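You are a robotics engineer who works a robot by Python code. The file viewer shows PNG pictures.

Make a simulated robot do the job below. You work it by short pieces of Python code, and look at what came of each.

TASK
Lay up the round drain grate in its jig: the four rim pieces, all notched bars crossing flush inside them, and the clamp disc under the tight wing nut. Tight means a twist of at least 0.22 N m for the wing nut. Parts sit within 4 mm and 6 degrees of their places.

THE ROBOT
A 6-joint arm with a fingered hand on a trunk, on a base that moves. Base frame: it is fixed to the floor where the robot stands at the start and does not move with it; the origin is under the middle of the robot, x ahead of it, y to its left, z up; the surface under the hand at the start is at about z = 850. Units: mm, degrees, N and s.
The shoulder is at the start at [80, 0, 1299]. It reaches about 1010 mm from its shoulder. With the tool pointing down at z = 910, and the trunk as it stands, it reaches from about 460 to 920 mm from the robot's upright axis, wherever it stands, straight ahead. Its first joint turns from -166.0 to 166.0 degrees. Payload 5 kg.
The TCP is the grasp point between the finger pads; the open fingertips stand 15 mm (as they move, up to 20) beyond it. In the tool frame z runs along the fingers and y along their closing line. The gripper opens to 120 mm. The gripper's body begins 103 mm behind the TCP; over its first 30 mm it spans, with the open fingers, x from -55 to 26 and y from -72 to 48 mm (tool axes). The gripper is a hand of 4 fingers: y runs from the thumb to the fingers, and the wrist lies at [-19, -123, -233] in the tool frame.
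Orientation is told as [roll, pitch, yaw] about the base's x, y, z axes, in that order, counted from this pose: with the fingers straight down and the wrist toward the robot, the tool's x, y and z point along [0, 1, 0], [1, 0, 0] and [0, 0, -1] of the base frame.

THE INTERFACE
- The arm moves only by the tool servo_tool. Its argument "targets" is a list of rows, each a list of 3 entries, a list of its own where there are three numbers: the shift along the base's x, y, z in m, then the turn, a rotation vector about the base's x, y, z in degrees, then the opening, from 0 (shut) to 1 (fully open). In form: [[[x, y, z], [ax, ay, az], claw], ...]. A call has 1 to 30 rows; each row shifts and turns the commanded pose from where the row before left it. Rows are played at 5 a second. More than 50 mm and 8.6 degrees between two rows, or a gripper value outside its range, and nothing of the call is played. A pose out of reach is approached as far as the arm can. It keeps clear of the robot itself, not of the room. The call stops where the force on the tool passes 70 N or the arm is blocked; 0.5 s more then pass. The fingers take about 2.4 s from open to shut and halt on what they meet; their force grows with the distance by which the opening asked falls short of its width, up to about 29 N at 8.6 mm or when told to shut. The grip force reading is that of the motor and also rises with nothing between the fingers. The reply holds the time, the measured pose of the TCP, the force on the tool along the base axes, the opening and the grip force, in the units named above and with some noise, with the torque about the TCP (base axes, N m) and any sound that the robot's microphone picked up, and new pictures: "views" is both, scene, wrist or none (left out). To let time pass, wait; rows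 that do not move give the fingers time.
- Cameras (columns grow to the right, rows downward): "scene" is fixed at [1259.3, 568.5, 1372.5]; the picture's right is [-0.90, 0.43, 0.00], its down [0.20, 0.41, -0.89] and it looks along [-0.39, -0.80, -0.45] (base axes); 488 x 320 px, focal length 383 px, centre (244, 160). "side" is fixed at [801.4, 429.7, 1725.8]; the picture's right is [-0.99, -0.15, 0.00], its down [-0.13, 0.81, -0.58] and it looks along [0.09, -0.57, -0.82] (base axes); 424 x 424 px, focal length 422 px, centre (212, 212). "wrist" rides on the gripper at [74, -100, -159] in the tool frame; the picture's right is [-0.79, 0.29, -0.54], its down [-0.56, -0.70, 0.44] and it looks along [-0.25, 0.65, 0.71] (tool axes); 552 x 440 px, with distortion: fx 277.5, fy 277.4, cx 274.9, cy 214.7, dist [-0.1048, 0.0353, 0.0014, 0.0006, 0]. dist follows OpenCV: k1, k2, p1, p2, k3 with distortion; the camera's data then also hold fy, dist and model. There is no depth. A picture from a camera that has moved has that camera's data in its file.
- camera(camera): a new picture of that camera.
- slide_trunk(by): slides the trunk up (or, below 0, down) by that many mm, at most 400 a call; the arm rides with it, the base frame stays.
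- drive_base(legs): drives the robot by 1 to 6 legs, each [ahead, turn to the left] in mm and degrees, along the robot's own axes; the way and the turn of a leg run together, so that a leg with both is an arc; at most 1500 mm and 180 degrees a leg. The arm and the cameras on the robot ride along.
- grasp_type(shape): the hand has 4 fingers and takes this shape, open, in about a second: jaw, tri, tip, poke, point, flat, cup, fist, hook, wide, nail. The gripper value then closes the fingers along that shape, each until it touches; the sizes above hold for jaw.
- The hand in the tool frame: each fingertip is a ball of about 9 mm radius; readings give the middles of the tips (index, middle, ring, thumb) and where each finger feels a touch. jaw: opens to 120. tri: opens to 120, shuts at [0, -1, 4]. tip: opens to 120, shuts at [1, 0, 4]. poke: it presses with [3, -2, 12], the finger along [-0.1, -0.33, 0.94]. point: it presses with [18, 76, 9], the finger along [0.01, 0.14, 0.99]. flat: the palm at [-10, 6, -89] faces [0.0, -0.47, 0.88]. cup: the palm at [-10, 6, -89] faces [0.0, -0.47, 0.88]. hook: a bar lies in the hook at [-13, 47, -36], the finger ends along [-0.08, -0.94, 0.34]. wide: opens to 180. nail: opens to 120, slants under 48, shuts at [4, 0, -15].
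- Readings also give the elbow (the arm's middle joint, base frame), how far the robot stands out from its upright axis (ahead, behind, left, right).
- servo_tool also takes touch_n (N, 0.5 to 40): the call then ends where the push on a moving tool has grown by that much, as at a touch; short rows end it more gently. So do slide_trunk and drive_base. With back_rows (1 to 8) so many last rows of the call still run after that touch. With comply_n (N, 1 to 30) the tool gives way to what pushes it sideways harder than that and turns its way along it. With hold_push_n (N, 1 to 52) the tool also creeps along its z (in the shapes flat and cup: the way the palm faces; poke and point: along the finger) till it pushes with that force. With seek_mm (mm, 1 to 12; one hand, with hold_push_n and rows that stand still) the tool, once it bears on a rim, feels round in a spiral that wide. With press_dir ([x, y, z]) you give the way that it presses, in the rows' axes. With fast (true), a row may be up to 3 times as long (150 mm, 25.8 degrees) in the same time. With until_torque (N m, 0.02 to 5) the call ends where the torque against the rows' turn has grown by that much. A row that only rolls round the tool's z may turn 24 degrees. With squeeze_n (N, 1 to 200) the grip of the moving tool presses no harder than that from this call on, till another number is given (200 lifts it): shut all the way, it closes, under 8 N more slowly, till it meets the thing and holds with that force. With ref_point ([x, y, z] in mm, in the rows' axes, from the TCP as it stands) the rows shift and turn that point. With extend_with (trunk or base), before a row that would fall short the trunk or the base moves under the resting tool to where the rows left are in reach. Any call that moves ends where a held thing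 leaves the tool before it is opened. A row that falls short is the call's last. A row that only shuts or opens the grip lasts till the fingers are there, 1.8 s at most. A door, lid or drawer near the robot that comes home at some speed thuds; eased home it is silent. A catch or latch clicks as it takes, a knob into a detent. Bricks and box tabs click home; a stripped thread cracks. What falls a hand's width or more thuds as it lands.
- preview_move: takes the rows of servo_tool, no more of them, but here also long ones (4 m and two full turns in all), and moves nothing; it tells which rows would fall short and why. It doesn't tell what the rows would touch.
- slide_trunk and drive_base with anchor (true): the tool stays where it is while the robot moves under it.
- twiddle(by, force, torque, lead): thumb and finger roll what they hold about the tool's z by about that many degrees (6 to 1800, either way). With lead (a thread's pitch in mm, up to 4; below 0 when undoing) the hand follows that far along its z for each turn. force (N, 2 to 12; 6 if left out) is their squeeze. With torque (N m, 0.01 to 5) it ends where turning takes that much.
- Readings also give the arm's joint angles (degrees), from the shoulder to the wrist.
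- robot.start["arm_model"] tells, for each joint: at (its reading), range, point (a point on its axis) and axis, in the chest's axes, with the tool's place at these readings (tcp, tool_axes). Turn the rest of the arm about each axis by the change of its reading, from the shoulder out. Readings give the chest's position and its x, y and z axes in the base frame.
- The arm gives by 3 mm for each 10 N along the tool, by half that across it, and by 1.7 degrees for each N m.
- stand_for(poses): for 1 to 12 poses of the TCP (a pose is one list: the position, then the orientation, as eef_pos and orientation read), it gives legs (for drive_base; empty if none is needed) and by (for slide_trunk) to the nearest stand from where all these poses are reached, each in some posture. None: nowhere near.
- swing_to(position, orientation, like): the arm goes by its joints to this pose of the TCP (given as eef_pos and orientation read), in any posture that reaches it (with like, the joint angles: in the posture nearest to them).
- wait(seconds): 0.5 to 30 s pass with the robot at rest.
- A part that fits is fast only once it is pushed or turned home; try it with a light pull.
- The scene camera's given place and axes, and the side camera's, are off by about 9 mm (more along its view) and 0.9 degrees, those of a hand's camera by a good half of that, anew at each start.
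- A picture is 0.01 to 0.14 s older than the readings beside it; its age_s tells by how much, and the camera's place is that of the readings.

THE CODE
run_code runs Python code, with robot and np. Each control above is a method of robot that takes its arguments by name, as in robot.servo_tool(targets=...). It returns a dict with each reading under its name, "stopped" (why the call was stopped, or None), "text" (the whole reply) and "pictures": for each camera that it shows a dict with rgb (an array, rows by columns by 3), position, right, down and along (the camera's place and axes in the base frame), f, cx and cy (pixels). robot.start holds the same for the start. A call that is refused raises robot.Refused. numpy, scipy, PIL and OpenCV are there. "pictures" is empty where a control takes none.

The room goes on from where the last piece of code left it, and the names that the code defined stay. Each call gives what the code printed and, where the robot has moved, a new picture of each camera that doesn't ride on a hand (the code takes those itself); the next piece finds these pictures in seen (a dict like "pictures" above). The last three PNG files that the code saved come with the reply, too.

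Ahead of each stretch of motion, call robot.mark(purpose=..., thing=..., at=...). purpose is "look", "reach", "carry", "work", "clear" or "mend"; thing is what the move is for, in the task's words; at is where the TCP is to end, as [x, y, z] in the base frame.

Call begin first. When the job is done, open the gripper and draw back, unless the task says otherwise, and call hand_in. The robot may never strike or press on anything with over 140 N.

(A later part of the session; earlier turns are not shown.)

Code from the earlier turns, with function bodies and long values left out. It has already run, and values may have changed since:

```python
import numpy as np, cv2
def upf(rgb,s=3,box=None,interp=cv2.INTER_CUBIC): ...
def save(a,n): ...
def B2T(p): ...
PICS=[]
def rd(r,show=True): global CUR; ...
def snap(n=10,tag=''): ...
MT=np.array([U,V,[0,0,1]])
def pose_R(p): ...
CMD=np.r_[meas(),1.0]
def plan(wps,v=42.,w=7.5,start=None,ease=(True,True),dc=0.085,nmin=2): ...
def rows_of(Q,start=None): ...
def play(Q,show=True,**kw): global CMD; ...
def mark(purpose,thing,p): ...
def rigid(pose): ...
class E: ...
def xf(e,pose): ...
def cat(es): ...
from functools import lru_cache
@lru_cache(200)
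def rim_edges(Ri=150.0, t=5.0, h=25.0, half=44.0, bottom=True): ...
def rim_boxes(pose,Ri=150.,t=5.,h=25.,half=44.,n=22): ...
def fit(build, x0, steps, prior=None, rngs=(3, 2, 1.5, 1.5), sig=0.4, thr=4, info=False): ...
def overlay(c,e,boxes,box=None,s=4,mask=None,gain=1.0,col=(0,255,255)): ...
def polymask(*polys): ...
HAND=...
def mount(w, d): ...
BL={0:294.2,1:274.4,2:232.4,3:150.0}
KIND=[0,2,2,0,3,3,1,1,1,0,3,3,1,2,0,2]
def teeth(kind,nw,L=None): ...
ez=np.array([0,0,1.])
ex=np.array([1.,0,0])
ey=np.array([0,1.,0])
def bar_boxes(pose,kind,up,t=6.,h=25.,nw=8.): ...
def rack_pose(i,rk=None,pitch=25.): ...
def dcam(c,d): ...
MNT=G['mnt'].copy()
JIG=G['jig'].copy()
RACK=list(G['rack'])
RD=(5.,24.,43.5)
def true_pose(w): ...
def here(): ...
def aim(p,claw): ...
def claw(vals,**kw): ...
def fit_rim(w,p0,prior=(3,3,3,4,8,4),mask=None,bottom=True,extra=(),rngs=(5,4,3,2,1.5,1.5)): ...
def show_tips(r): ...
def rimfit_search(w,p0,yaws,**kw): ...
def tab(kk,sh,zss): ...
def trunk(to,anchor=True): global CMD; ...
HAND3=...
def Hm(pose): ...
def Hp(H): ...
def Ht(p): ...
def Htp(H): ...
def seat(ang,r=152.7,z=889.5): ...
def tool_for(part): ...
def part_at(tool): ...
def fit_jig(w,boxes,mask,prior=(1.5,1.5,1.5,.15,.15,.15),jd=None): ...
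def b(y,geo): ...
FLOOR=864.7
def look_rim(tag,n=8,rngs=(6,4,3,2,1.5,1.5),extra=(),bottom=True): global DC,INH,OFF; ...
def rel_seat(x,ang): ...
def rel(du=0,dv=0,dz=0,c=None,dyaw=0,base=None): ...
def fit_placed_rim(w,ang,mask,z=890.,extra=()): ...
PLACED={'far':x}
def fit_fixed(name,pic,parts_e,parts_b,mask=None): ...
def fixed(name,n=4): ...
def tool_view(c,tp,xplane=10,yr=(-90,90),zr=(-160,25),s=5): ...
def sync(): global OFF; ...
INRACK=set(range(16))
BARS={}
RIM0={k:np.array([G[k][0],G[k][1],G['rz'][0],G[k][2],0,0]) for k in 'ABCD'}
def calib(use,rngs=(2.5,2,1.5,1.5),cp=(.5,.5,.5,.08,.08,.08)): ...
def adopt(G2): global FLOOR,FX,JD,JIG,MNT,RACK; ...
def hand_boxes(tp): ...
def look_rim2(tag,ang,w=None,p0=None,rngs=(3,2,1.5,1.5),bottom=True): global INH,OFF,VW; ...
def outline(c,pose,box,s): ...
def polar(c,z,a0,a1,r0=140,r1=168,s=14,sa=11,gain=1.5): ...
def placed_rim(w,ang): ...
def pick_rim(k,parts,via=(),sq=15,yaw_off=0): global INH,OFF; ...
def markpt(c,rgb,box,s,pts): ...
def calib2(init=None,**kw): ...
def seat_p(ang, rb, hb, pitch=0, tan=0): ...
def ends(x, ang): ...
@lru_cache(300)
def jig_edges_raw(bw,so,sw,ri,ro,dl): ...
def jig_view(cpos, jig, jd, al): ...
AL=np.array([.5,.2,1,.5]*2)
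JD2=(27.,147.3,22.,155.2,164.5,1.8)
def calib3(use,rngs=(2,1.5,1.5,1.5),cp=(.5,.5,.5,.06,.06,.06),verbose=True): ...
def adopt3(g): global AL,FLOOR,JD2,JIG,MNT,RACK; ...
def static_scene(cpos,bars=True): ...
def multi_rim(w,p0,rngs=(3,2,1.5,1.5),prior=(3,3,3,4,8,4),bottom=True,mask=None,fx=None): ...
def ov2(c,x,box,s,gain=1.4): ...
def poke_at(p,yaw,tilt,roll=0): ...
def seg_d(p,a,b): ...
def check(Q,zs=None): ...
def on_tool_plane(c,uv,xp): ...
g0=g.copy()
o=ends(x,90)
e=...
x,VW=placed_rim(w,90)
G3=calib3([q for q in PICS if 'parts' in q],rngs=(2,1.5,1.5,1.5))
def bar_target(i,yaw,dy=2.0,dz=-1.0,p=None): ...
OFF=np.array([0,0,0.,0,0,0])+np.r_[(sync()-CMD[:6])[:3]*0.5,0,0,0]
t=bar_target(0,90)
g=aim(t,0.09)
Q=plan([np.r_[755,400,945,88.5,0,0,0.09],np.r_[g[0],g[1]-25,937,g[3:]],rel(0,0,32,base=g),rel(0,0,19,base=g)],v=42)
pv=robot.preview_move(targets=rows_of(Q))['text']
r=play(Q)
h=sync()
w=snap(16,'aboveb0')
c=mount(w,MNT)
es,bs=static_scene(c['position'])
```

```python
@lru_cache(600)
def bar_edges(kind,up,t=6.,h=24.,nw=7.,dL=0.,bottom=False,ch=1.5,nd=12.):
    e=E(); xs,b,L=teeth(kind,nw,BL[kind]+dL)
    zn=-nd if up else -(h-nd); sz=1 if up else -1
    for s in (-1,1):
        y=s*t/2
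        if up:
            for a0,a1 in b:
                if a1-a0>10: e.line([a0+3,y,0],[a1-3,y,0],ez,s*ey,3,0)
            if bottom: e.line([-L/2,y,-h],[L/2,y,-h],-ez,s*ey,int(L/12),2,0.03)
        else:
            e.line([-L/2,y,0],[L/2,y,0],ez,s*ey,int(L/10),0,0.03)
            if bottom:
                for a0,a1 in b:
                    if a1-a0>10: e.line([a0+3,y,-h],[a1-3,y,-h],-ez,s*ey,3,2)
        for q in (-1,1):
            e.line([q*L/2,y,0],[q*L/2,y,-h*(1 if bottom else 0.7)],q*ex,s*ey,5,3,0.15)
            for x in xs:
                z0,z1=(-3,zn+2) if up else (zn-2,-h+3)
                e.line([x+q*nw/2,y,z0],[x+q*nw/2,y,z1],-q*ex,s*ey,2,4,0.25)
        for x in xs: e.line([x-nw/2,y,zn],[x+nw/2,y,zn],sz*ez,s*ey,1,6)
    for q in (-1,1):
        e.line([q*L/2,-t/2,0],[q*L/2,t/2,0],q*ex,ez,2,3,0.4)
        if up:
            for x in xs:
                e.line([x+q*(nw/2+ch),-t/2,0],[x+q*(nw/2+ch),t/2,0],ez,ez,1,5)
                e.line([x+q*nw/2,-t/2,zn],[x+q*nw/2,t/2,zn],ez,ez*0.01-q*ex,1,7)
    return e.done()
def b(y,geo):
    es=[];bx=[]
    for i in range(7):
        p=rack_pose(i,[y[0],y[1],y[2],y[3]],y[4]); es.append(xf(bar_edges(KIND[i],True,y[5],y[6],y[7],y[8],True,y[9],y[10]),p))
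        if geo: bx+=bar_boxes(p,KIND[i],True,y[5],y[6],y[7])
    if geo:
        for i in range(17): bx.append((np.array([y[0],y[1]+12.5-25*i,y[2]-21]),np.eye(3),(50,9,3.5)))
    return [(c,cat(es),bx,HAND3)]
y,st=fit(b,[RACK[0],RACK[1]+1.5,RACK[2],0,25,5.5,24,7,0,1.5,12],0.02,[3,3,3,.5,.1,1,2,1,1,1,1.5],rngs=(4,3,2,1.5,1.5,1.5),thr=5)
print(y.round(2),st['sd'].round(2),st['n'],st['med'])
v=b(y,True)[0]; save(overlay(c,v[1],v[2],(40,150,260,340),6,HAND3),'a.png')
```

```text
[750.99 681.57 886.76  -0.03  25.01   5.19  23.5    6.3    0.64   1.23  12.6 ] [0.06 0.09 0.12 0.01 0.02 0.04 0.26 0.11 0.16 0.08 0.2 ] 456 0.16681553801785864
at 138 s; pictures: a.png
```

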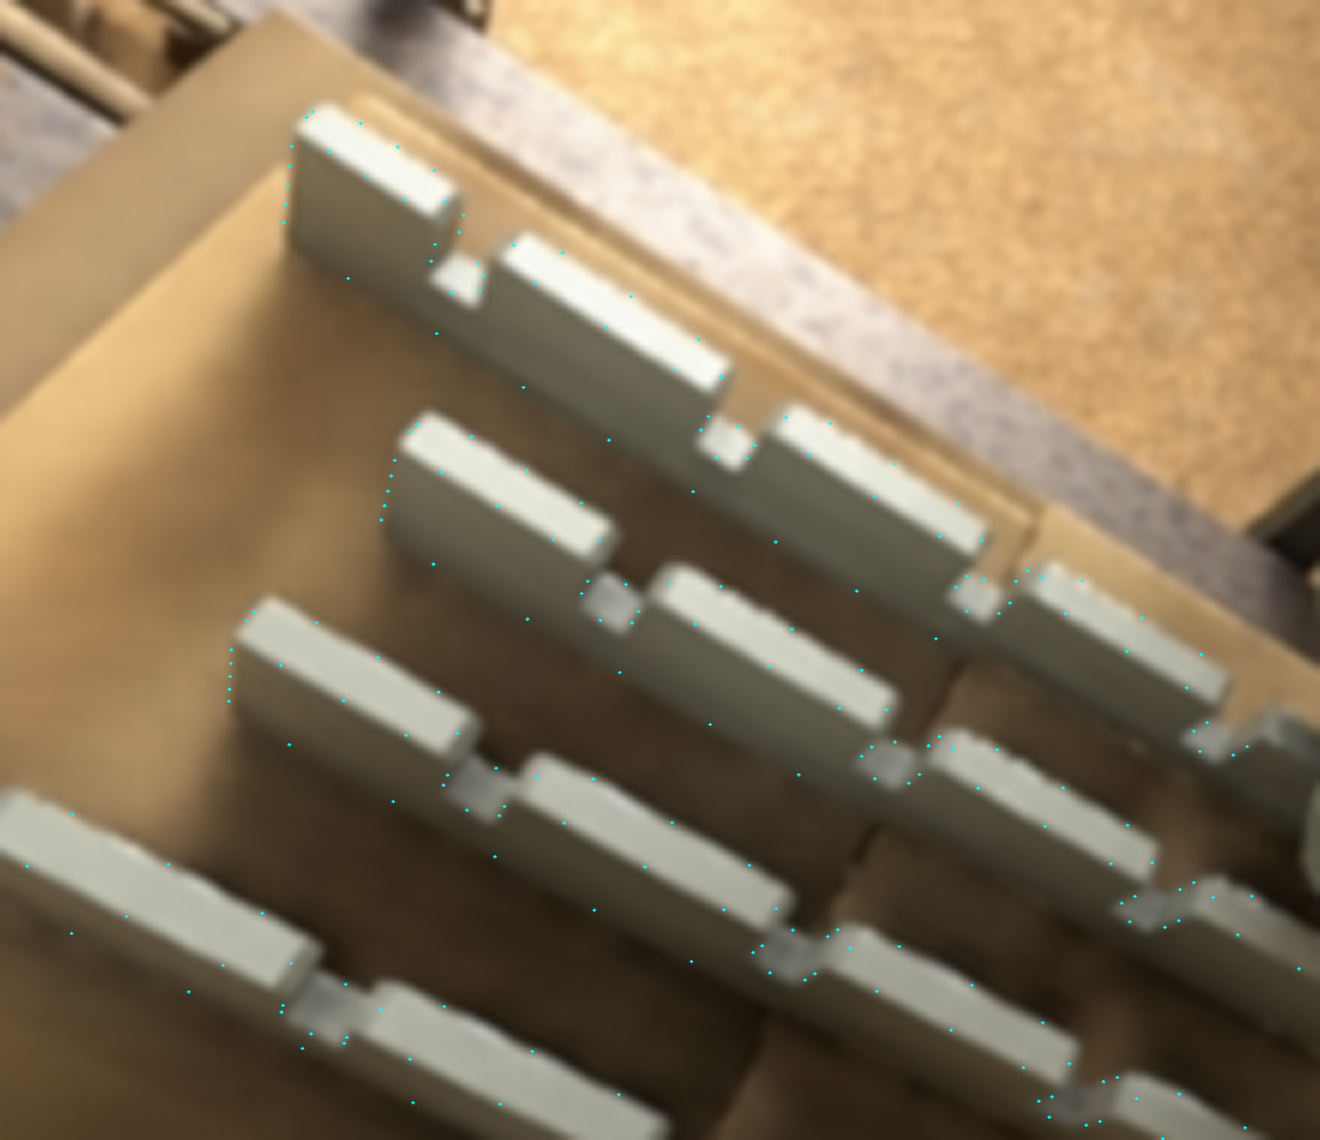

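```python
BD=(5.1,24.,6.3); BX=dict(ch=1.3,nd=12.5)
def be(i,bottom=False): return bar_edges(KIND[i],i<8,*BD,0.5,bottom,1.3,12.5)
def bb(p,i): return bar_boxes(p,KIND[i],i<8,*BD)
def static_scene(cpos,bars=True,skip=()):
    es=[jig_view(cpos,JIG,JD2,AL)]; bx=[]
    for p in PLACED.values(): es.append(xf(rim_edges(150.,*RD,False),p)); bx+=rim_boxes(p,150.,*RD)
    for i in INRACK:
        if i in skip: continue
        p=rack_pose(i); bx+=bb(p,i)
        if bars: es.append(xf(be(i),p))
    for i,p in BARS.items():
        if i in skip: continue
        es.append(xf(be(i),p)); bx+=bb(p,i)
    return cat(es),bx
pb=np.array([y[0],y[1],y[2],0,0,0])
thy=-CUR['fingertips'][3][1]
t=bar_target(0,90,dy=thy-11.5,dz=-1.0,p=pb); print(t.round(2)); g=aim(t,0.09)
r=play(plan([rel(0,0,10,base=g),g],v=4,nmin=3),touch_n=5); show_tips(r)
w=snap(8,'atb0'); h=true_pose(w); print((h-t).round(2)); c=mount(w,MNT)
def fit_bar(c,i,p0,prior=(2,2,2,1,1,6),bottom=False,occ=(),mask=None,rngs=(3,2,1.5,1.5)):
    mask=HAND3 if mask is None else mask
    return fit(lambda x,geo:[(c,xf(be(i,bottom),x),bb(x,i)+list(occ) if geo else None,mask)],p0,0.02,prior,rngs=rngs,thr=5)
for i in range(4):
    x,st=fit_bar(c,i,pb-[0,25*i,0,0,0,0],prior=(2,2,.7,1,.3,6)); print(i,x.round(2),st['n'],round(st['med'],2))
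save(upf(w['rgb']*1.2,5,(150,170,400,400)),'a.png')
```

```text
[750.99 686.07 885.76  88.8    0.     0.  ]
t 139.9 pose [751.23, 686.19, 885.1, 88.65, 0.1, -0.2] err [-1.48, 1.1, -0.46, -0.27, 0.2, -0.34] F [0.4, 0.3, 0.5] M [0.01, 0.01, 0.02] gap 11.5 ff 0.0 tips [10.8, 15.2, 4.7] [-0.1, -15.8, 4.2] ['touch: [-, -, -, [0.3, -17.9, 1.6]]']
['finger_gap: 11.5', 'finger_force: 0.0', 'fingertips: [[10.8, 15.2, 4.7], [-11.1, 13.7, 3.9], [-33.1, -7.8, -64.3], [-0.1, -15.8, 4.2]]', 'touch: [-, -, -, [0.3, -17.9, 1.6]]']
[ 0.26 -1.02  0.05 -0.14  0.03 -0.2 ]
0 [751.79 681.93 887.41  -0.05  -0.11  -5.29] 84 0.18
1 [751.71 654.65 886.69   0.02   0.05   1.97] 56 0.13
2 [751.9  629.49 887.29  -0.05  -0.1   16.04] 63 0.16
3 [751.88 605.72 887.42   0.1   -0.05   1.81] 56 0.23
at 140 s; pictures: scene, side, a.png
```

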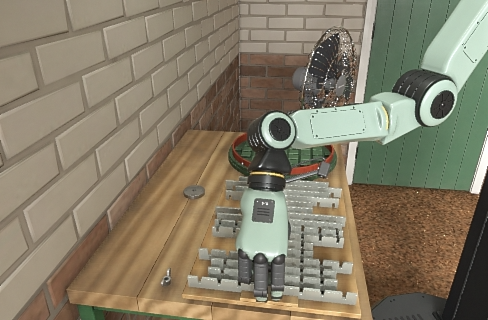

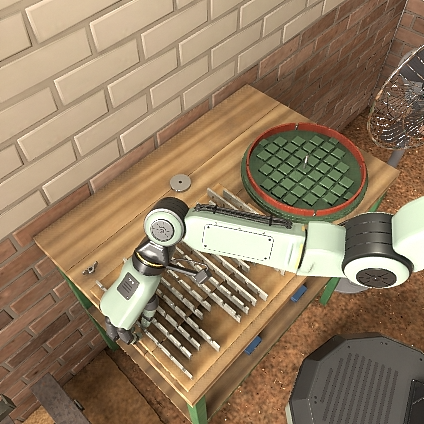

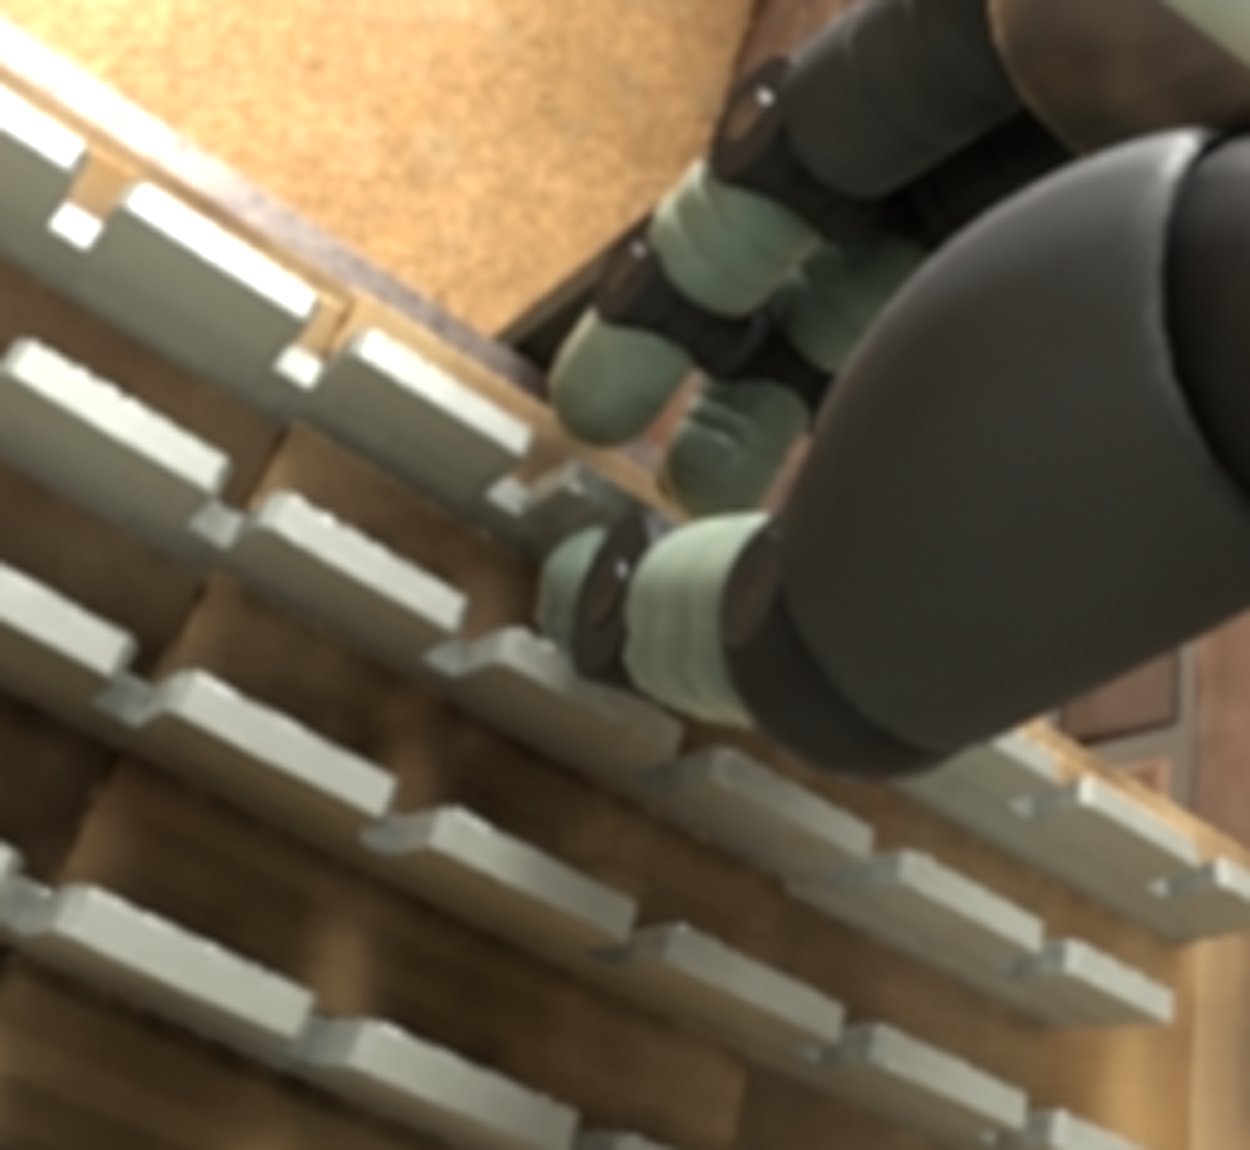

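```python
r=play([rel(0,-1.2,0,0.045),rel(0,-2.8,0,0.0),rel(0,-2.8,0,0.0),rel(0,-2.8,0,0.0)],squeeze_n=15); show_tips(r)
w=snap(8,'gripb0'); tp=true_pose(w); print(tp.round(2)); c=mount(w,MNT)
x,st=fit_bar(c,0,pb,prior=(2,2,1,1,.5,4),rngs=(4,3,2,1.5,1.5)); print(x.round(2),st['n'],round(st['med'],2),st['sd'].round(2))
INH=np.linalg.inv(Ht(tp))@Hm(x); print(INH[:3,3].round(2))
save(overlay(c,xf(be(0),x),bb(x,0),(60,130,440,400),3.3,HAND3),'a.png')
```

```text
t 141.2 pose [751.83, 683.7, 886.8, 88.65, 0.1, -0.2] err [-0.87, 1.41, 1.24, -0.27, 0.2, -0.34] F [-0.4, -0.4, 0.7] M [-0.0, 0.02, -0.01] gap 6.7 ff 14.8 tips [11.1, 9.3, 3.0] [0.0, -8.0, 2.1] ['mean force: [-0.43, -0.37, 0.71]', 'touch: [[10.7, 4.3, 2.4], [-10.5, 4.2, 2.1], -, [0.3, -1.2, 3.1]]']
['mean force: [-0.43, -0.37, 0.71]', 'finger_gap: 6.7', 'finger_force: 14.8', 'fingertips: [[11.1, 9.3, 3.0], [-10.4, 10.5, 3.5], [-32.5, -6.7, -75.0], [0.0, -8.0, 2.1]]', 'touch: [[10.7, 4.3, 2.4], [-10.5, 4.2, 2.1], -, [0.3, -1.2, 3.1]]']
[751.26 682.26 885.61  88.64   0.07  -0.23]
[751.27 683.33 886.89  -0.09  -0.12  -7.6 ] 80 0.14 [0.1  0.13 0.18 0.06 0.09 0.91]
[ 0.01  1.07 -1.28]
at 141 s; pictures: scene, side, a.png
```

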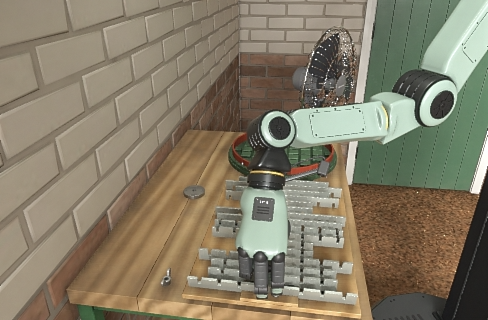

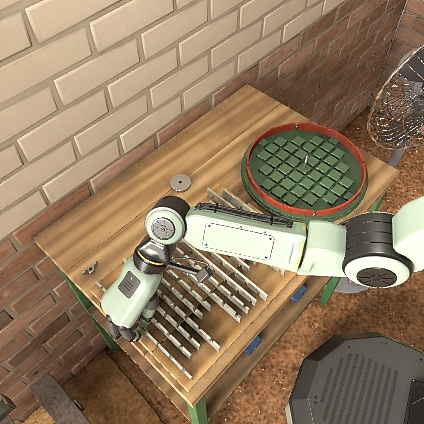

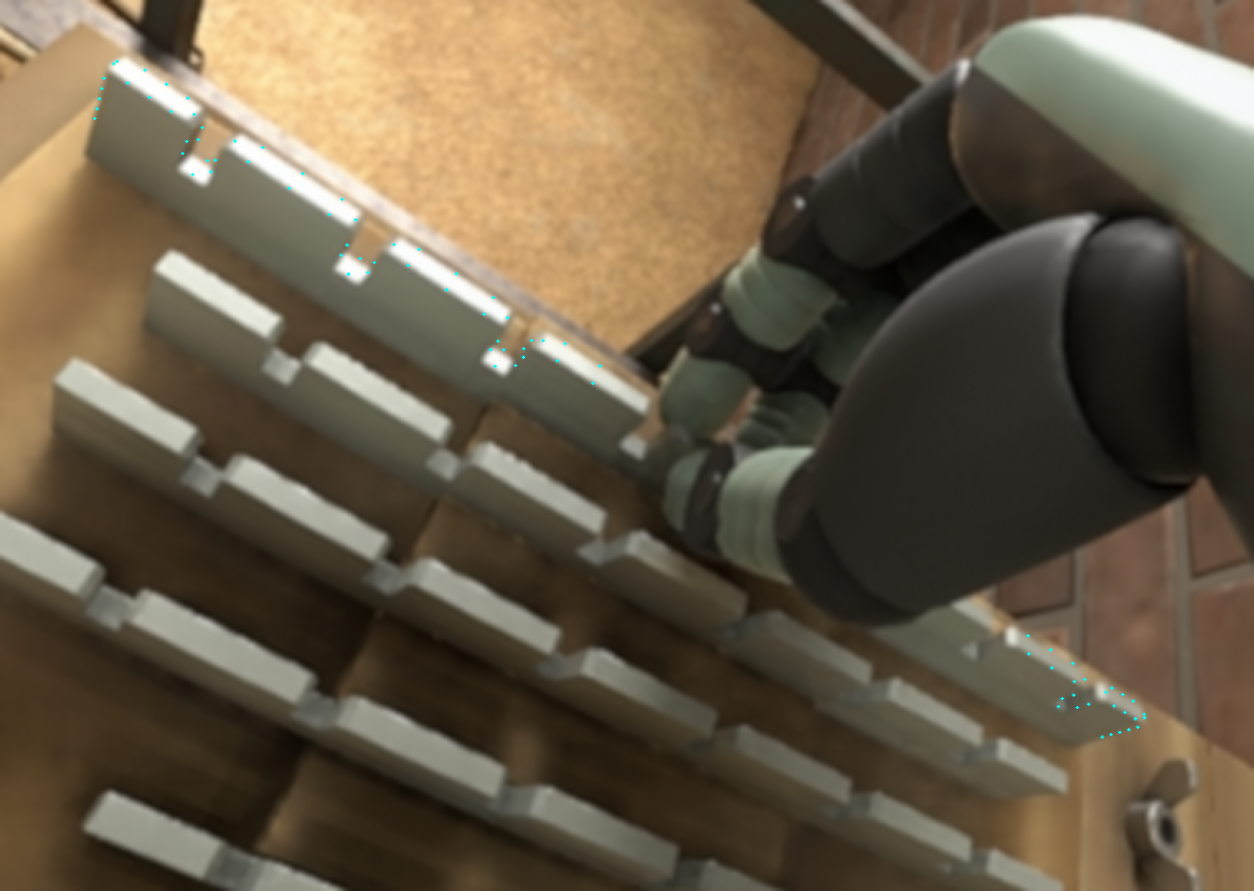

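```python
HANDB=polymask([(552,170),(470,158),(400,130),(360,130),(305,175),(258,232),(254,262),(255,285),(268,303),(292,312),(305,322),(335,324),(425,272),(455,330),(500,388),(552,412)])
mark('carry','notched bar',[JIG[0]+18,JIG[1],890])
r=play([rel(0,-1.3,0),rel(0,-2.4,0.5),rel(0,-2.6,3),rel(0,-2.6,7),rel(0,-2.6,14),rel(0,-2,24),rel(0,-2,32),rel(0,-2,36)]); show_tips(r)
w=snap(8,'liftb0'); tp=true_pose(w); print(tp.round(2)); c=mount(w,MNT)
p0=part_at(tp); p0[5]=-3
x,st=fit_bar(c,0,p0,prior=(2,2,2,3,3,6),bottom=True,mask=HANDB,rngs=(8,6,4,3,2,1.5,1.5)); print(x.round(2),st['n'],round(st['med'],2),st['sd'].round(2))
INH=np.linalg.inv(Ht(tp))@Hm(x); print(INH[:3,3].round(2))
save(overlay(c,xf(be(0,True),x),bb(x,0),(60,130,440,400),3.3,HANDB),'a.png')
```

```text
t 143.2 pose [750.82, 681.8, 920.6, 88.65, -0.0, 0.2] err [-1.89, 1.52, -0.96, -0.27, 0.1, 0.06] F [-0.5, -0.9, -2.3] M [0.03, 0.02, -0.03] gap 6.8 ff 14.9 tips [11.1, 9.3, 3.0] [0.0, -8.0, 2.1] ['touch: [[10.2, 3.0, 3.4], [-10.9, 3.6, 2.3], -, [0.3, -2.1, 2.8]]']
['finger_gap: 6.8', 'finger_force: 14.9', 'fingertips: [[11.1, 9.3, 3.0], [-11.0, 10.1, 4.1], [-32.5, -5.2, -77.6], [0.0, -8.0, 2.1]]', 'touch: [[10.2, 3.0, 3.4], [-10.9, 3.6, 2.3], -, [0.3, -2.1, 2.8]]']
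[750.65 681.59 920.6   88.5    0.07   0.25]
[750.65 682.66 921.15  -1.09   1.26  -6.29] 113 0.14 [0.09 0.12 0.16 0.06 0.09 0.34]
[ 0.03  1.08 -0.55]
at 143 s; pictures: scene, side, a.png
```

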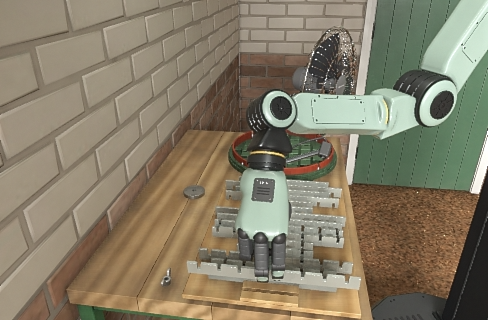

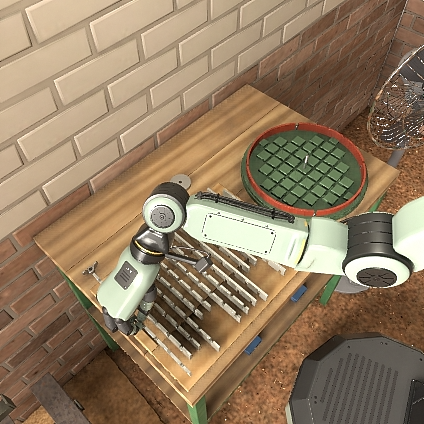

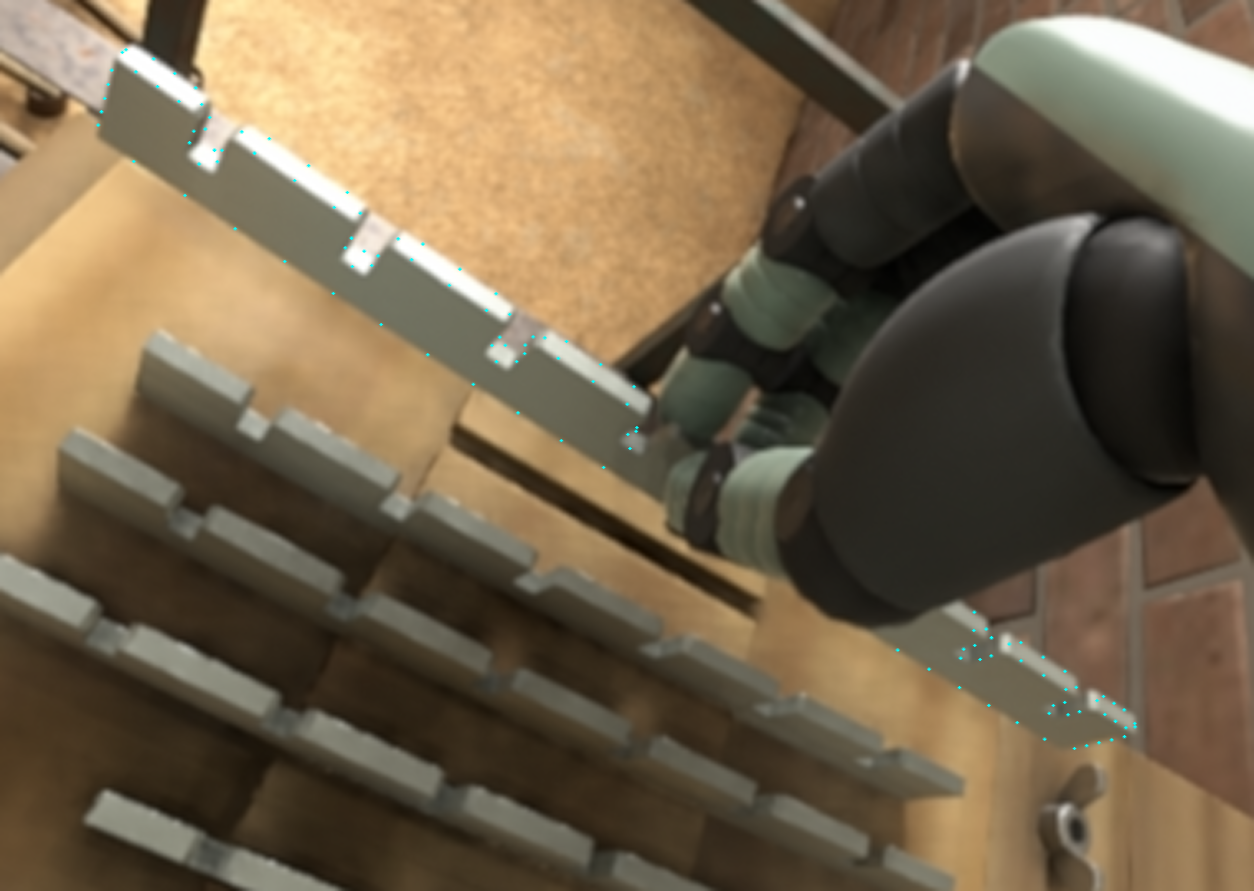

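```python
def look_bar(tag,i,p0=None,w=None,rngs=(4,3,2,1.5,1.5),prior=(2,2,2,3,3,5),bottom=True,usefx=False,n=8,cprior=(.7,.7,.5,.05,.05,.05),quiet=False):
    global INH,OFF,VW
    w=w or snap(n,tag); w['mask']=HANDB; tp=true_pose(w); c0=mount(w,MNT); es,bs=static_scene(c0['position'],skip=(i,))
    p0=part_at(tp) if p0 is None else p0; eb=be(i,bottom)
    def b(y,geo): return [(dcam(c0,y[6:12]),cat([xf(eb,y[:6]),es]),bb(y[:6],i)+bs if geo else None,HANDB)]
    y,st=fit(b,np.r_[p0,np.zeros(6)],0.02,list(prior)+list(cprior),rngs=rngs,thr=4)
    VW=b(y,True); x=y[:6]; w['bar']=(i,x.copy()); w['dc']=y[6:12]; tp[:3]+=y[6:9]; INH=np.linalg.inv(Ht(tp))@Hm(x); OFF=tp-CMD[:6]
    nb=st['M'][0][0]<len(eb['P']); w['nb']=int(nb.sum()); w['mb']=float(np.median(np.abs(st['res'][nb]))) if nb.any() else 9
    if not quiet: print(tag,'bar',x.round(2),'n',w['nb'],'med %.2f'%w['mb'],'cam',y[6:9].round(2),'inhand',INH[:3,3].round(1))
    return x
def bottom_pose(p,hb,roll=0,along=0,across=0):
    # p: the seated pose (top centre); the bar's lower edge hb above its seat
    return Hp(Hm(p)@Hm([along,across,-24+hb,0,0,roll])@Hm([0,0,24,0,0,0]))
def rel_bar(x,p,i,show=True):
    H=np.linalg.inv(Hm(p))@Hm(x); L=BL[KIND[i]]/2; P=np.array([[-L,0,-24,1],[0,0,-24,1],[L,0,-24,1]])@H.T; e=Hp(H)
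    if show: print('   along %.2f across'%P[1,0],P[:,1].round(2),'height',(P[:,2]+24).round(1),'roll %.1f'%e[5])
    return dict(along=P[1,0],across=P[:,1],h=P[:,2]+24,roll=e[5],yaw=e[3],pitch=e[4])
RACK=[751.4,681.0,886.9,-0.02]; INRACK.discard(0)
x=look_bar('liftb0',0,p0=x,w=PICS[-1]); slot=np.array(rack_pose(0)); rel_bar(x,slot,0)
mark('mend','notched bar',slot)
g=aim(tool_for(bottom_pose(slot,10,-3)),0); print((g-CMD).round(2))
r=play(plan([rel(0,0,8,base=g),g],v=7,w=2,nmin=3))
x=look_bar('backb0',0); e=rel_bar(x,slot,0)
```

```text
liftb0 bar [751.18 683.68 921.55  -1.     1.2   -6.33] n 114 med 0.14 cam [0.65 0.77 0.37] inhand [ 0.2  1.3 -0.6]
   along -0.83 across [ 2.55  0.04 -2.48] height [37.9 34.8 31.7] roll -6.3
[  0.32  -1.38 -24.76   0.98   3.34  -1.17   0.  ]
t 144.9 pose [752.67, 679.07, 898.2, 89.55, 3.0, -1.1] err [-0.35, 0.17, 1.39, -0.35, -0.24, -0.06] F [-0.5, -1.0, -2.7] M [-0.01, 0.01, -0.03] gap 6.8 ff 15.1 tips [11.1, 9.3, 3.0] [0.0, -8.0, 2.1] ['touch: [[11.6, 3.5, 2.8], [-11.1, 4.4, 3.0], -, [0.0, -2.2, 3.4]]']
backb0 bar [751.97 681.22 898.46  -0.04  -0.13  -3.35] n 114 med 0.12 cam [-0.64  1.53  0.42] inhand [ 0.1  1.2 -0.6]
   along 0.56 across [-1.12 -1.18 -1.25] height [11.3 11.6 11.9] roll -3.3
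at 145 s; pictures: scene, side
```

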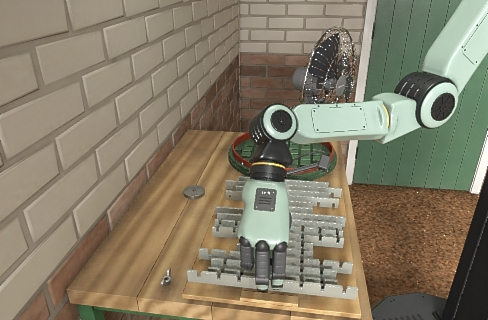

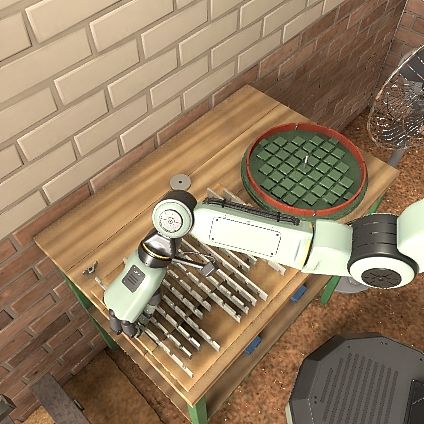

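```python
def nudge(p,e,hb,i,gain=1.0,rot=False):
    # translation (and small turn) that brings the lower edge onto the seat line at height hb
    Rp=rigid(p)[0]; d=Rp@np.array([-e['along']*gain,-e['across'][1]*gain,hb-e['h'][1]]); g=rel(*d)
    if rot or abs(e['across'][2]-e['across'][0])>0.7:
        dy=-e['yaw']; g[3]+=dy
        off=INH[:3,3]; ow=(MT@pose_R(CMD))@off; g[:2]-=np.radians(dy)*np.array([-ow[1],ow[0]])
    return g
r=play(plan([nudge(slot,e,8.5,0)],v=2,nmin=2),show=False)
x=look_bar('backb0b',0); e=rel_bar(x,slot,0)
g1=nudge(slot,e,7.5,0); g2=nudge(slot,e,-1,0)
r=play(plan([g1,g2],v=2,nmin=3,ease=(False,True)),touch_n=5)
x=look_bar('backb0c',0,bottom=False); e=rel_bar(x,slot,0)
```

```text
backb0b bar [751.45 682.37 894.83  -0.11  -0.24  -3.26] n 113 med 0.13 cam [-1.21  1.71  0.02] inhand [ 0.1  1.1 -0.6]
   along 0.09 across [ 0.24  0.01 -0.22] height [7.4 8.  8.6] roll -3.3
t 147.9 pose [750.5, 679.77, 886.2, 89.55, 3.2, -1.3] err [-1.87, -0.3, 1.47, -0.35, -0.04, -0.26] F [-0.5, 0.2, 1.6] M [-0.01, -0.01, -0.02] gap 6.8 ff 14.6 tips [11.1, 9.3, 3.0] [0.0, -8.0, 2.1] ['touch: [[11.4, 3.0, 3.2], [-10.4, 4.3, 3.3], -, [0.4, -1.7, 3.0]]']
backb0c bar [750.84 682.45 886.8   -0.09  -0.17  -2.57] n 98 med 0.16 cam [-0.04  1.13  0.26] inhand [ 0.2  1.1 -1. ]
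   along -0.56 across [0.56 0.37 0.18] height [-0.5 -0.1  0.3] roll -2.6
at 148 s; pictures: scene, side
```

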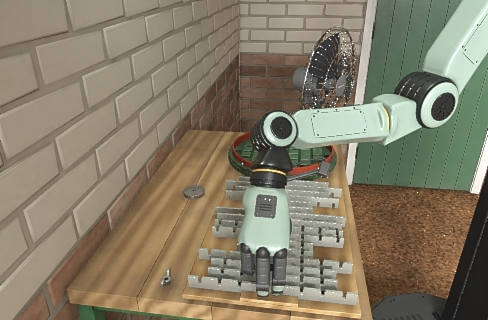

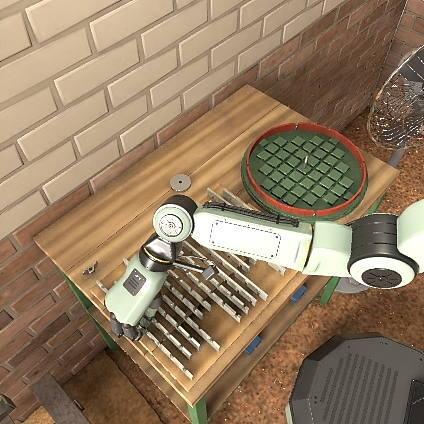

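```python
def look_rack(tag,skip=(),n=6,rngs=(4,3,2,1.5,1.5)):
    global OFF
    w=snap(n,tag); w['mask']=HANDB|HAND3; tp=true_pose(w); c0=mount(w,MNT); es,bs=static_scene(c0['position'],skip=skip)
    for i in skip: bs=bs+bb(rack_pose(i),i)
    d,st=fit(lambda d,geo:[(dcam(c0,d),es,bs,w['mask'])],np.zeros(6),0.02,[1,1,.6,.05,.05,.05],rngs=rngs,thr=4)
    tp[:3]+=d[:3]; OFF=tp-CMD[:6]; w['dc']=d; return tp,dcam(c0,d),st
CL=0.068
def grasp_pose(i,yaw,off,dy,dz=-2.3):
    p=rack_pose(i); a=np.radians(yaw)
    return np.array([p[0]+off,p[1]+dy*np.sin(a),p[2]+dz,yaw+p[3]-0.4,0,0])
def grip_bar(i,yaw,off,sq=15,dz=-2.3):
    # the hand hovers over the bar
    global INH,OFF
    tp,c,st=look_rack('above%d'%i); t=grasp_pose(i,yaw,off,-CUR['fingertips'][3][1]-12.3,dz); g=aim(t,CMD[6])
    print('hover',(tp-t).round(2),'cam',PICS[-1]['dc'][:3].round(2),st['n'],round(st['med'],2),'thumb',CUR['fingertips'][3])
    assert np.abs((tp-t)[:2]).max()<7
    r=play(plan([rel(0,0,11,base=g),g],v=4.5,nmin=3),touch_n=6,show=False)
    nb=[j for j in (i-1,i,i+1) if j in INRACK]
    tp,c,st=look_rack('at%d'%i,skip=nb if len(INRACK)>3 else ()); print('down',(tp-t).round(2),'F',B2T(r['contact_force']).round(1),r['stopped'])
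    t2=grasp_pose(i,yaw,off,-0.8,dz); g2=aim(t2,0); 
    assert abs(tp[2]-t2[2])<2.5
    g2[3:6]=CMD[3:6]; mid=(CMD+g2)/2; mid[6]=0.035
    r=play([mid,g2,g2,g2],squeeze_n=sq)
    INRACK.discard(i)
    x=look_bar('grip%d'%i,i,p0=np.array(rack_pose(i)),bottom=False,prior=(2,2,1,1,.5,4),n=6)
    assert r['finger_force']>5 and 'touch' in r['text']
    return x
r=play([rel(0,1.5,0,0.06),rel(0,3,0,0.1),rel(0,3,0,0.1)],show=False); INRACK.add(0)
g=aim(grasp_pose(0,90,36,1.5),CL)
r=play(plan([rel(0,0,15,0.1),rel(-8,0,21,base=np.r_[g[:6],CL]),rel(0,0,19,base=g)],v=16))
x=grip_bar(0,90,36,sq=22)
save(overlay(VW[0][0],VW[0][1],VW[0][2],(20,110,440,400),2.8,HANDB),'a.png')
```

```text
t 150.5 pose [789.49, 681.09, 901.7, 90.05, -0.0, 0.3] err [0.66, -0.12, -0.9, 0.05, -0.09, 0.12] F [0.5, -0.4, 0.3] M [-0.0, 0.02, 0.0] gap 8.0 ff 0.0 tips [10.7, 13.0, 5.1] [0.3, -15.5, 4.2] []
hover [ 0.34 -2.11 17.22  0.42  0.1   0.24] cam [-1.3   1.42 -0.65] 443 0.21 thumb [0.3, -15.5, 4.2]
down [ 0.99  0.07  0.51 -0.17  0.06  0.08] F [ 0.8 -0.1  0.4] None
t 154.1 pose [786.45, 679.87, 885.7, 89.55, -0.0, 0.1] err [-1.06, 0.62, 0.83, -0.02, 0.01, 0.16] F [-1.2, -0.3, -0.8] M [-0.01, -0.03, 0.01] gap 5.9 ff 22.0 tips [11.8, 9.6, 3.4] [0.1, -8.2, 2.0] ['mean force: [-0.04, 0.15, -0.05]', 'touch: [[10.9, 2.4, 3.1], [-12.2, 3.7, 3.0], -, [-0.7, -1.0, 3.5]]']
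grip0 bar [749.77 682.42 886.94  -0.16  -0.05  -3.85] n 99 med 0.18 cam [-0.35  1.65  0.03] inhand [36.3  1.  -2.5]
at 154 s; pictures: scene, side, a.png
```

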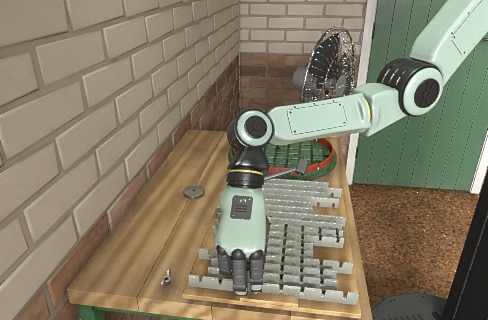

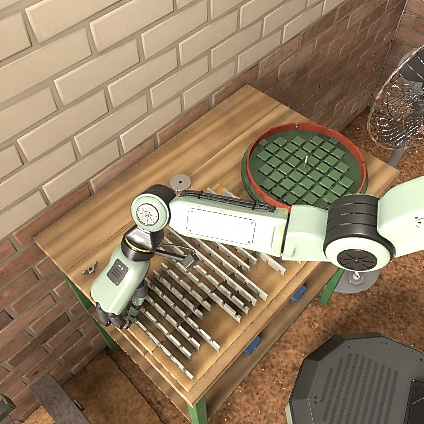

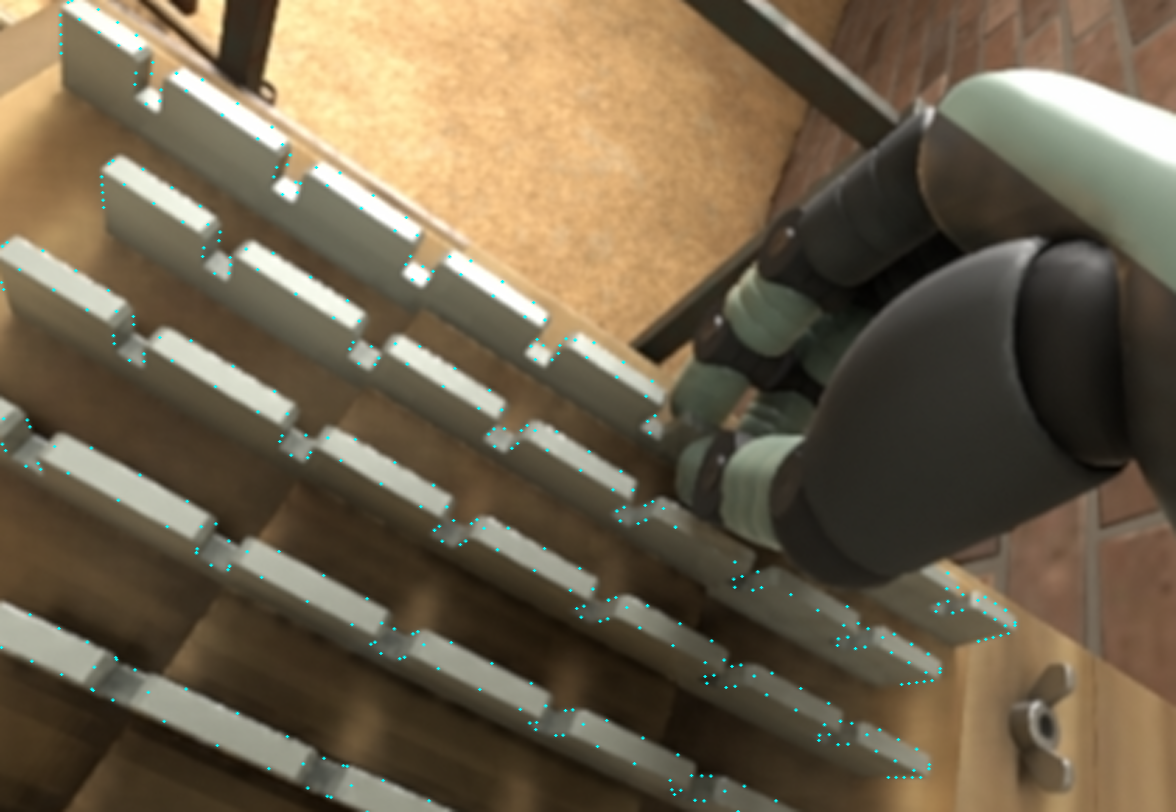

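```python
mark('carry','notched bar',[JIG[0]-18,JIG[1]-36,889])
r=play([rel(0,-0.6,1.5),rel(0,-1,5),rel(0,-1,11),rel(0,-1,20),rel(0,-1,32),rel(0,-1,42),rel(0,-1,46)])
tp=true_pose(snap(8,'liftb0b')); best=None
for dp in (0,-2,-4,-6,-8,-10):
    p0=Hp(Ht(tp)@INH@Hm([36,0,-5,0,0,0])@Hm([0,0,0,0,dp,0])@Hm([-36,0,5,0,0,0]))
    xx,st=fit_bar(mount(PICS[-1],MNT),0,p0,prior=(2,2,2,3,3,6),bottom=True,mask=HANDB,rngs=(6,4,3,2,1.5)); sc=(np.abs(st['res'])<.5).sum()
    if best is None or sc>best[0]: best=(sc,xx)
x=look_bar('liftb0b',0,p0=best[1],w=PICS[-1],rngs=(2,1.5,1.5))
save(overlay(VW[0][0],VW[0][1],VW[0][2],(20,110,440,400),2.5,HANDB),'a.png')
```

```text
t 155.9 pose [787.13, 677.44, 932.0, 89.45, -0.0, -0.2] err [-0.37, -0.81, 1.13, -0.12, 0.01, -0.14] F [-0.8, 0.2, -1.8] M [0.02, -0.12, 0.01] gap 5.4 ff 21.9 tips [11.8, 9.6, 3.4] [0.4, -9.4, 1.8] ['touch: [[11.2, 3.9, 3.9], [-12.0, 2.1, 3.1], -, [-0.2, -2.1, 2.5]]']
liftb0b bar [750.36 680.75 929.59  -1.96  -5.35  -5.27] n 113 med 0.14 cam [-0.04  0.36  0.34] inhand [36.5  1.9  0.8]
at 156 s; pictures: scene, side, a.png
```

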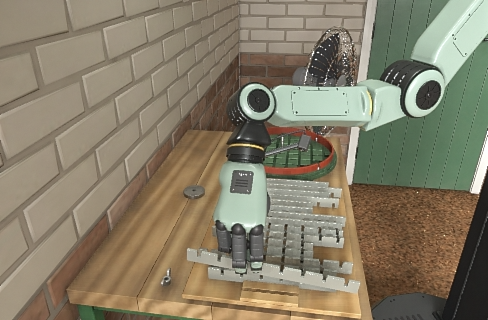

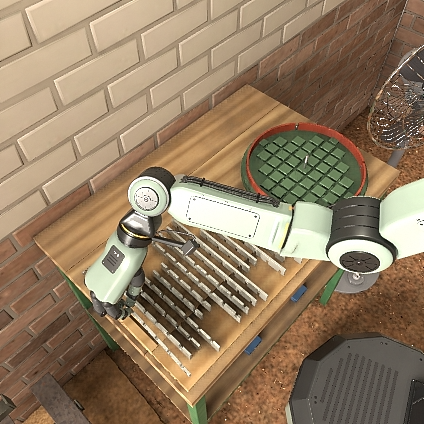

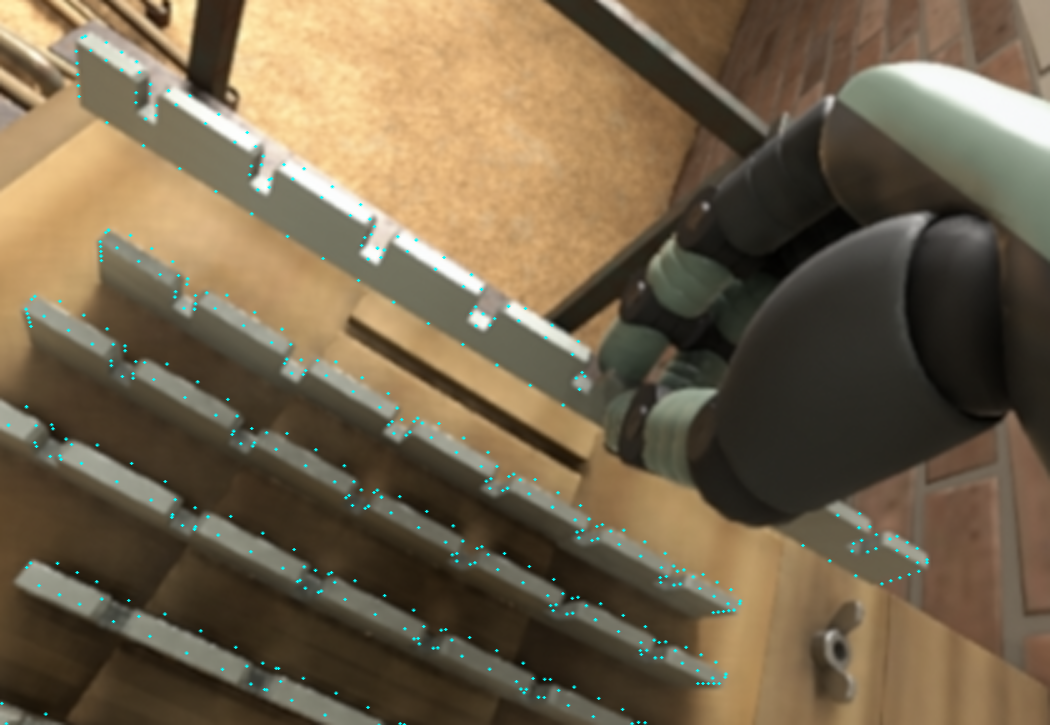

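```python
JC=np.array([766.35,97.65]); JY=-0.02; TOP=FLOOR+24; print(JIG,FLOOR)
def seat_lower(k):  # k: offset along u
    a=np.radians(JY); return np.array([JC[0]+k*np.cos(a),JC[1]+k*np.sin(a),TOP,JY-90,0,0])
def seat_upper(k):  # k: offset along v
    a=np.radians(JY); return np.array([JC[0]-k*np.sin(a),JC[1]+k*np.cos(a),TOP,JY,0,0])
S=seat_lower(-18); OFF=np.array([0,0.5,0,0,0,0])
g=aim(tool_for(bottom_pose(S,33,-1.5)),0); print(g.round(2))
Q=plan([np.r_[785,640,955,84,1,g[5]*0.6,0],np.r_[770,380,965,42,2,g[5],0],np.r_[g[0]+2,g[1]+45,958,g[3]+4,g[4:]],rel(0,0,16,base=g),g],v=42); print(check(Q))
pv=robot.preview_move(targets=rows_of(Q))['text']; assert pv.startswith('every'),pv
r=play(Q); show_tips(r)
def find_bar(w,i,p0):
    c=mount(w,MNT); best=None; gx=np.linalg.inv(INH)[:3,3]
    for dp in (0,-1.5,1.5,-3):
      for dy in (0,-1.2,1.2):
        p=Hp(Hm(p0)@Hm([*gx,0,0,0])@Hm([0,0,0,dy,dp,0])@Hm([*(-gx),0,0,0]))
        try: xx,st=fit_bar(c,i,p,prior=(1.5,1.5,1.5,3,3,4),bottom=True,mask=HANDB,rngs=(4,3,2,1.5))
        except Exception: continue
        sc=(np.abs(st['res'])<.45).sum()
        if best is None or sc>best[0]: best=(sc,xx)
    return best[1]
w=snap(8,'over0'); x=find_bar(w,0,part_at(true_pose(w)))
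x=look_bar('over0',0,p0=x,w=w,rngs=(3,2,1.5,1.5)); e=rel_bar(x,S,0)
save(overlay(VW[0][0],VW[0][1],VW[0][2],(0,90,460,440),2.8,HANDB,1.15),'a.png')
```

```text
[766.39829865  97.87594938 874.12342685  -0.03437974] 867.0409008412437
[748.1   60.73 921.56   1.36   3.92   5.02   0.  ]
n 19 q4min 66 q6min -87 arm-over-bench 173 fan 40 err 0.0
t 160.2 pose [747.52, 61.1, 921.7, 1.05, 3.7, 5.0] err [-0.59, 0.37, 0.14, -0.3, -0.22, -0.02] F [0.2, 1.0, -3.2] M [-0.09, -0.0, 0.03] gap 5.4 ff 21.7 tips [11.8, 9.6, 3.4] [-0.3, -9.3, 2.7] ['touch: [[10.2, 4.7, 3.2], [-11.6, 2.9, 3.2], -, [-0.1, -1.5, 3.8]]']
['finger_gap: 5.4', 'finger_force: 21.7', 'fingertips: [[11.8, 9.6, 3.4], [-11.7, 8.9, 2.4], [-33.4, -5.8, -76.4], [-0.3, -9.3, 2.7]]', 'touch: [[10.2, 4.7, 3.2], [-11.6, 2.9, 3.2], -, [-0.1, -1.5, 3.8]]']
over0 bar [746.1   98.23 923.51 -89.43  -4.36  -1.7 ] n 101 med 0.21 cam [ 0.45 -0.58  0.53] inhand [37.1 -0.4  1.5]
   along 1.25 across [-4.44 -2.94 -1.44] height [21.4 32.5 43.7] roll -1.7
at 160 s; pictures: scene, side, a.png
```

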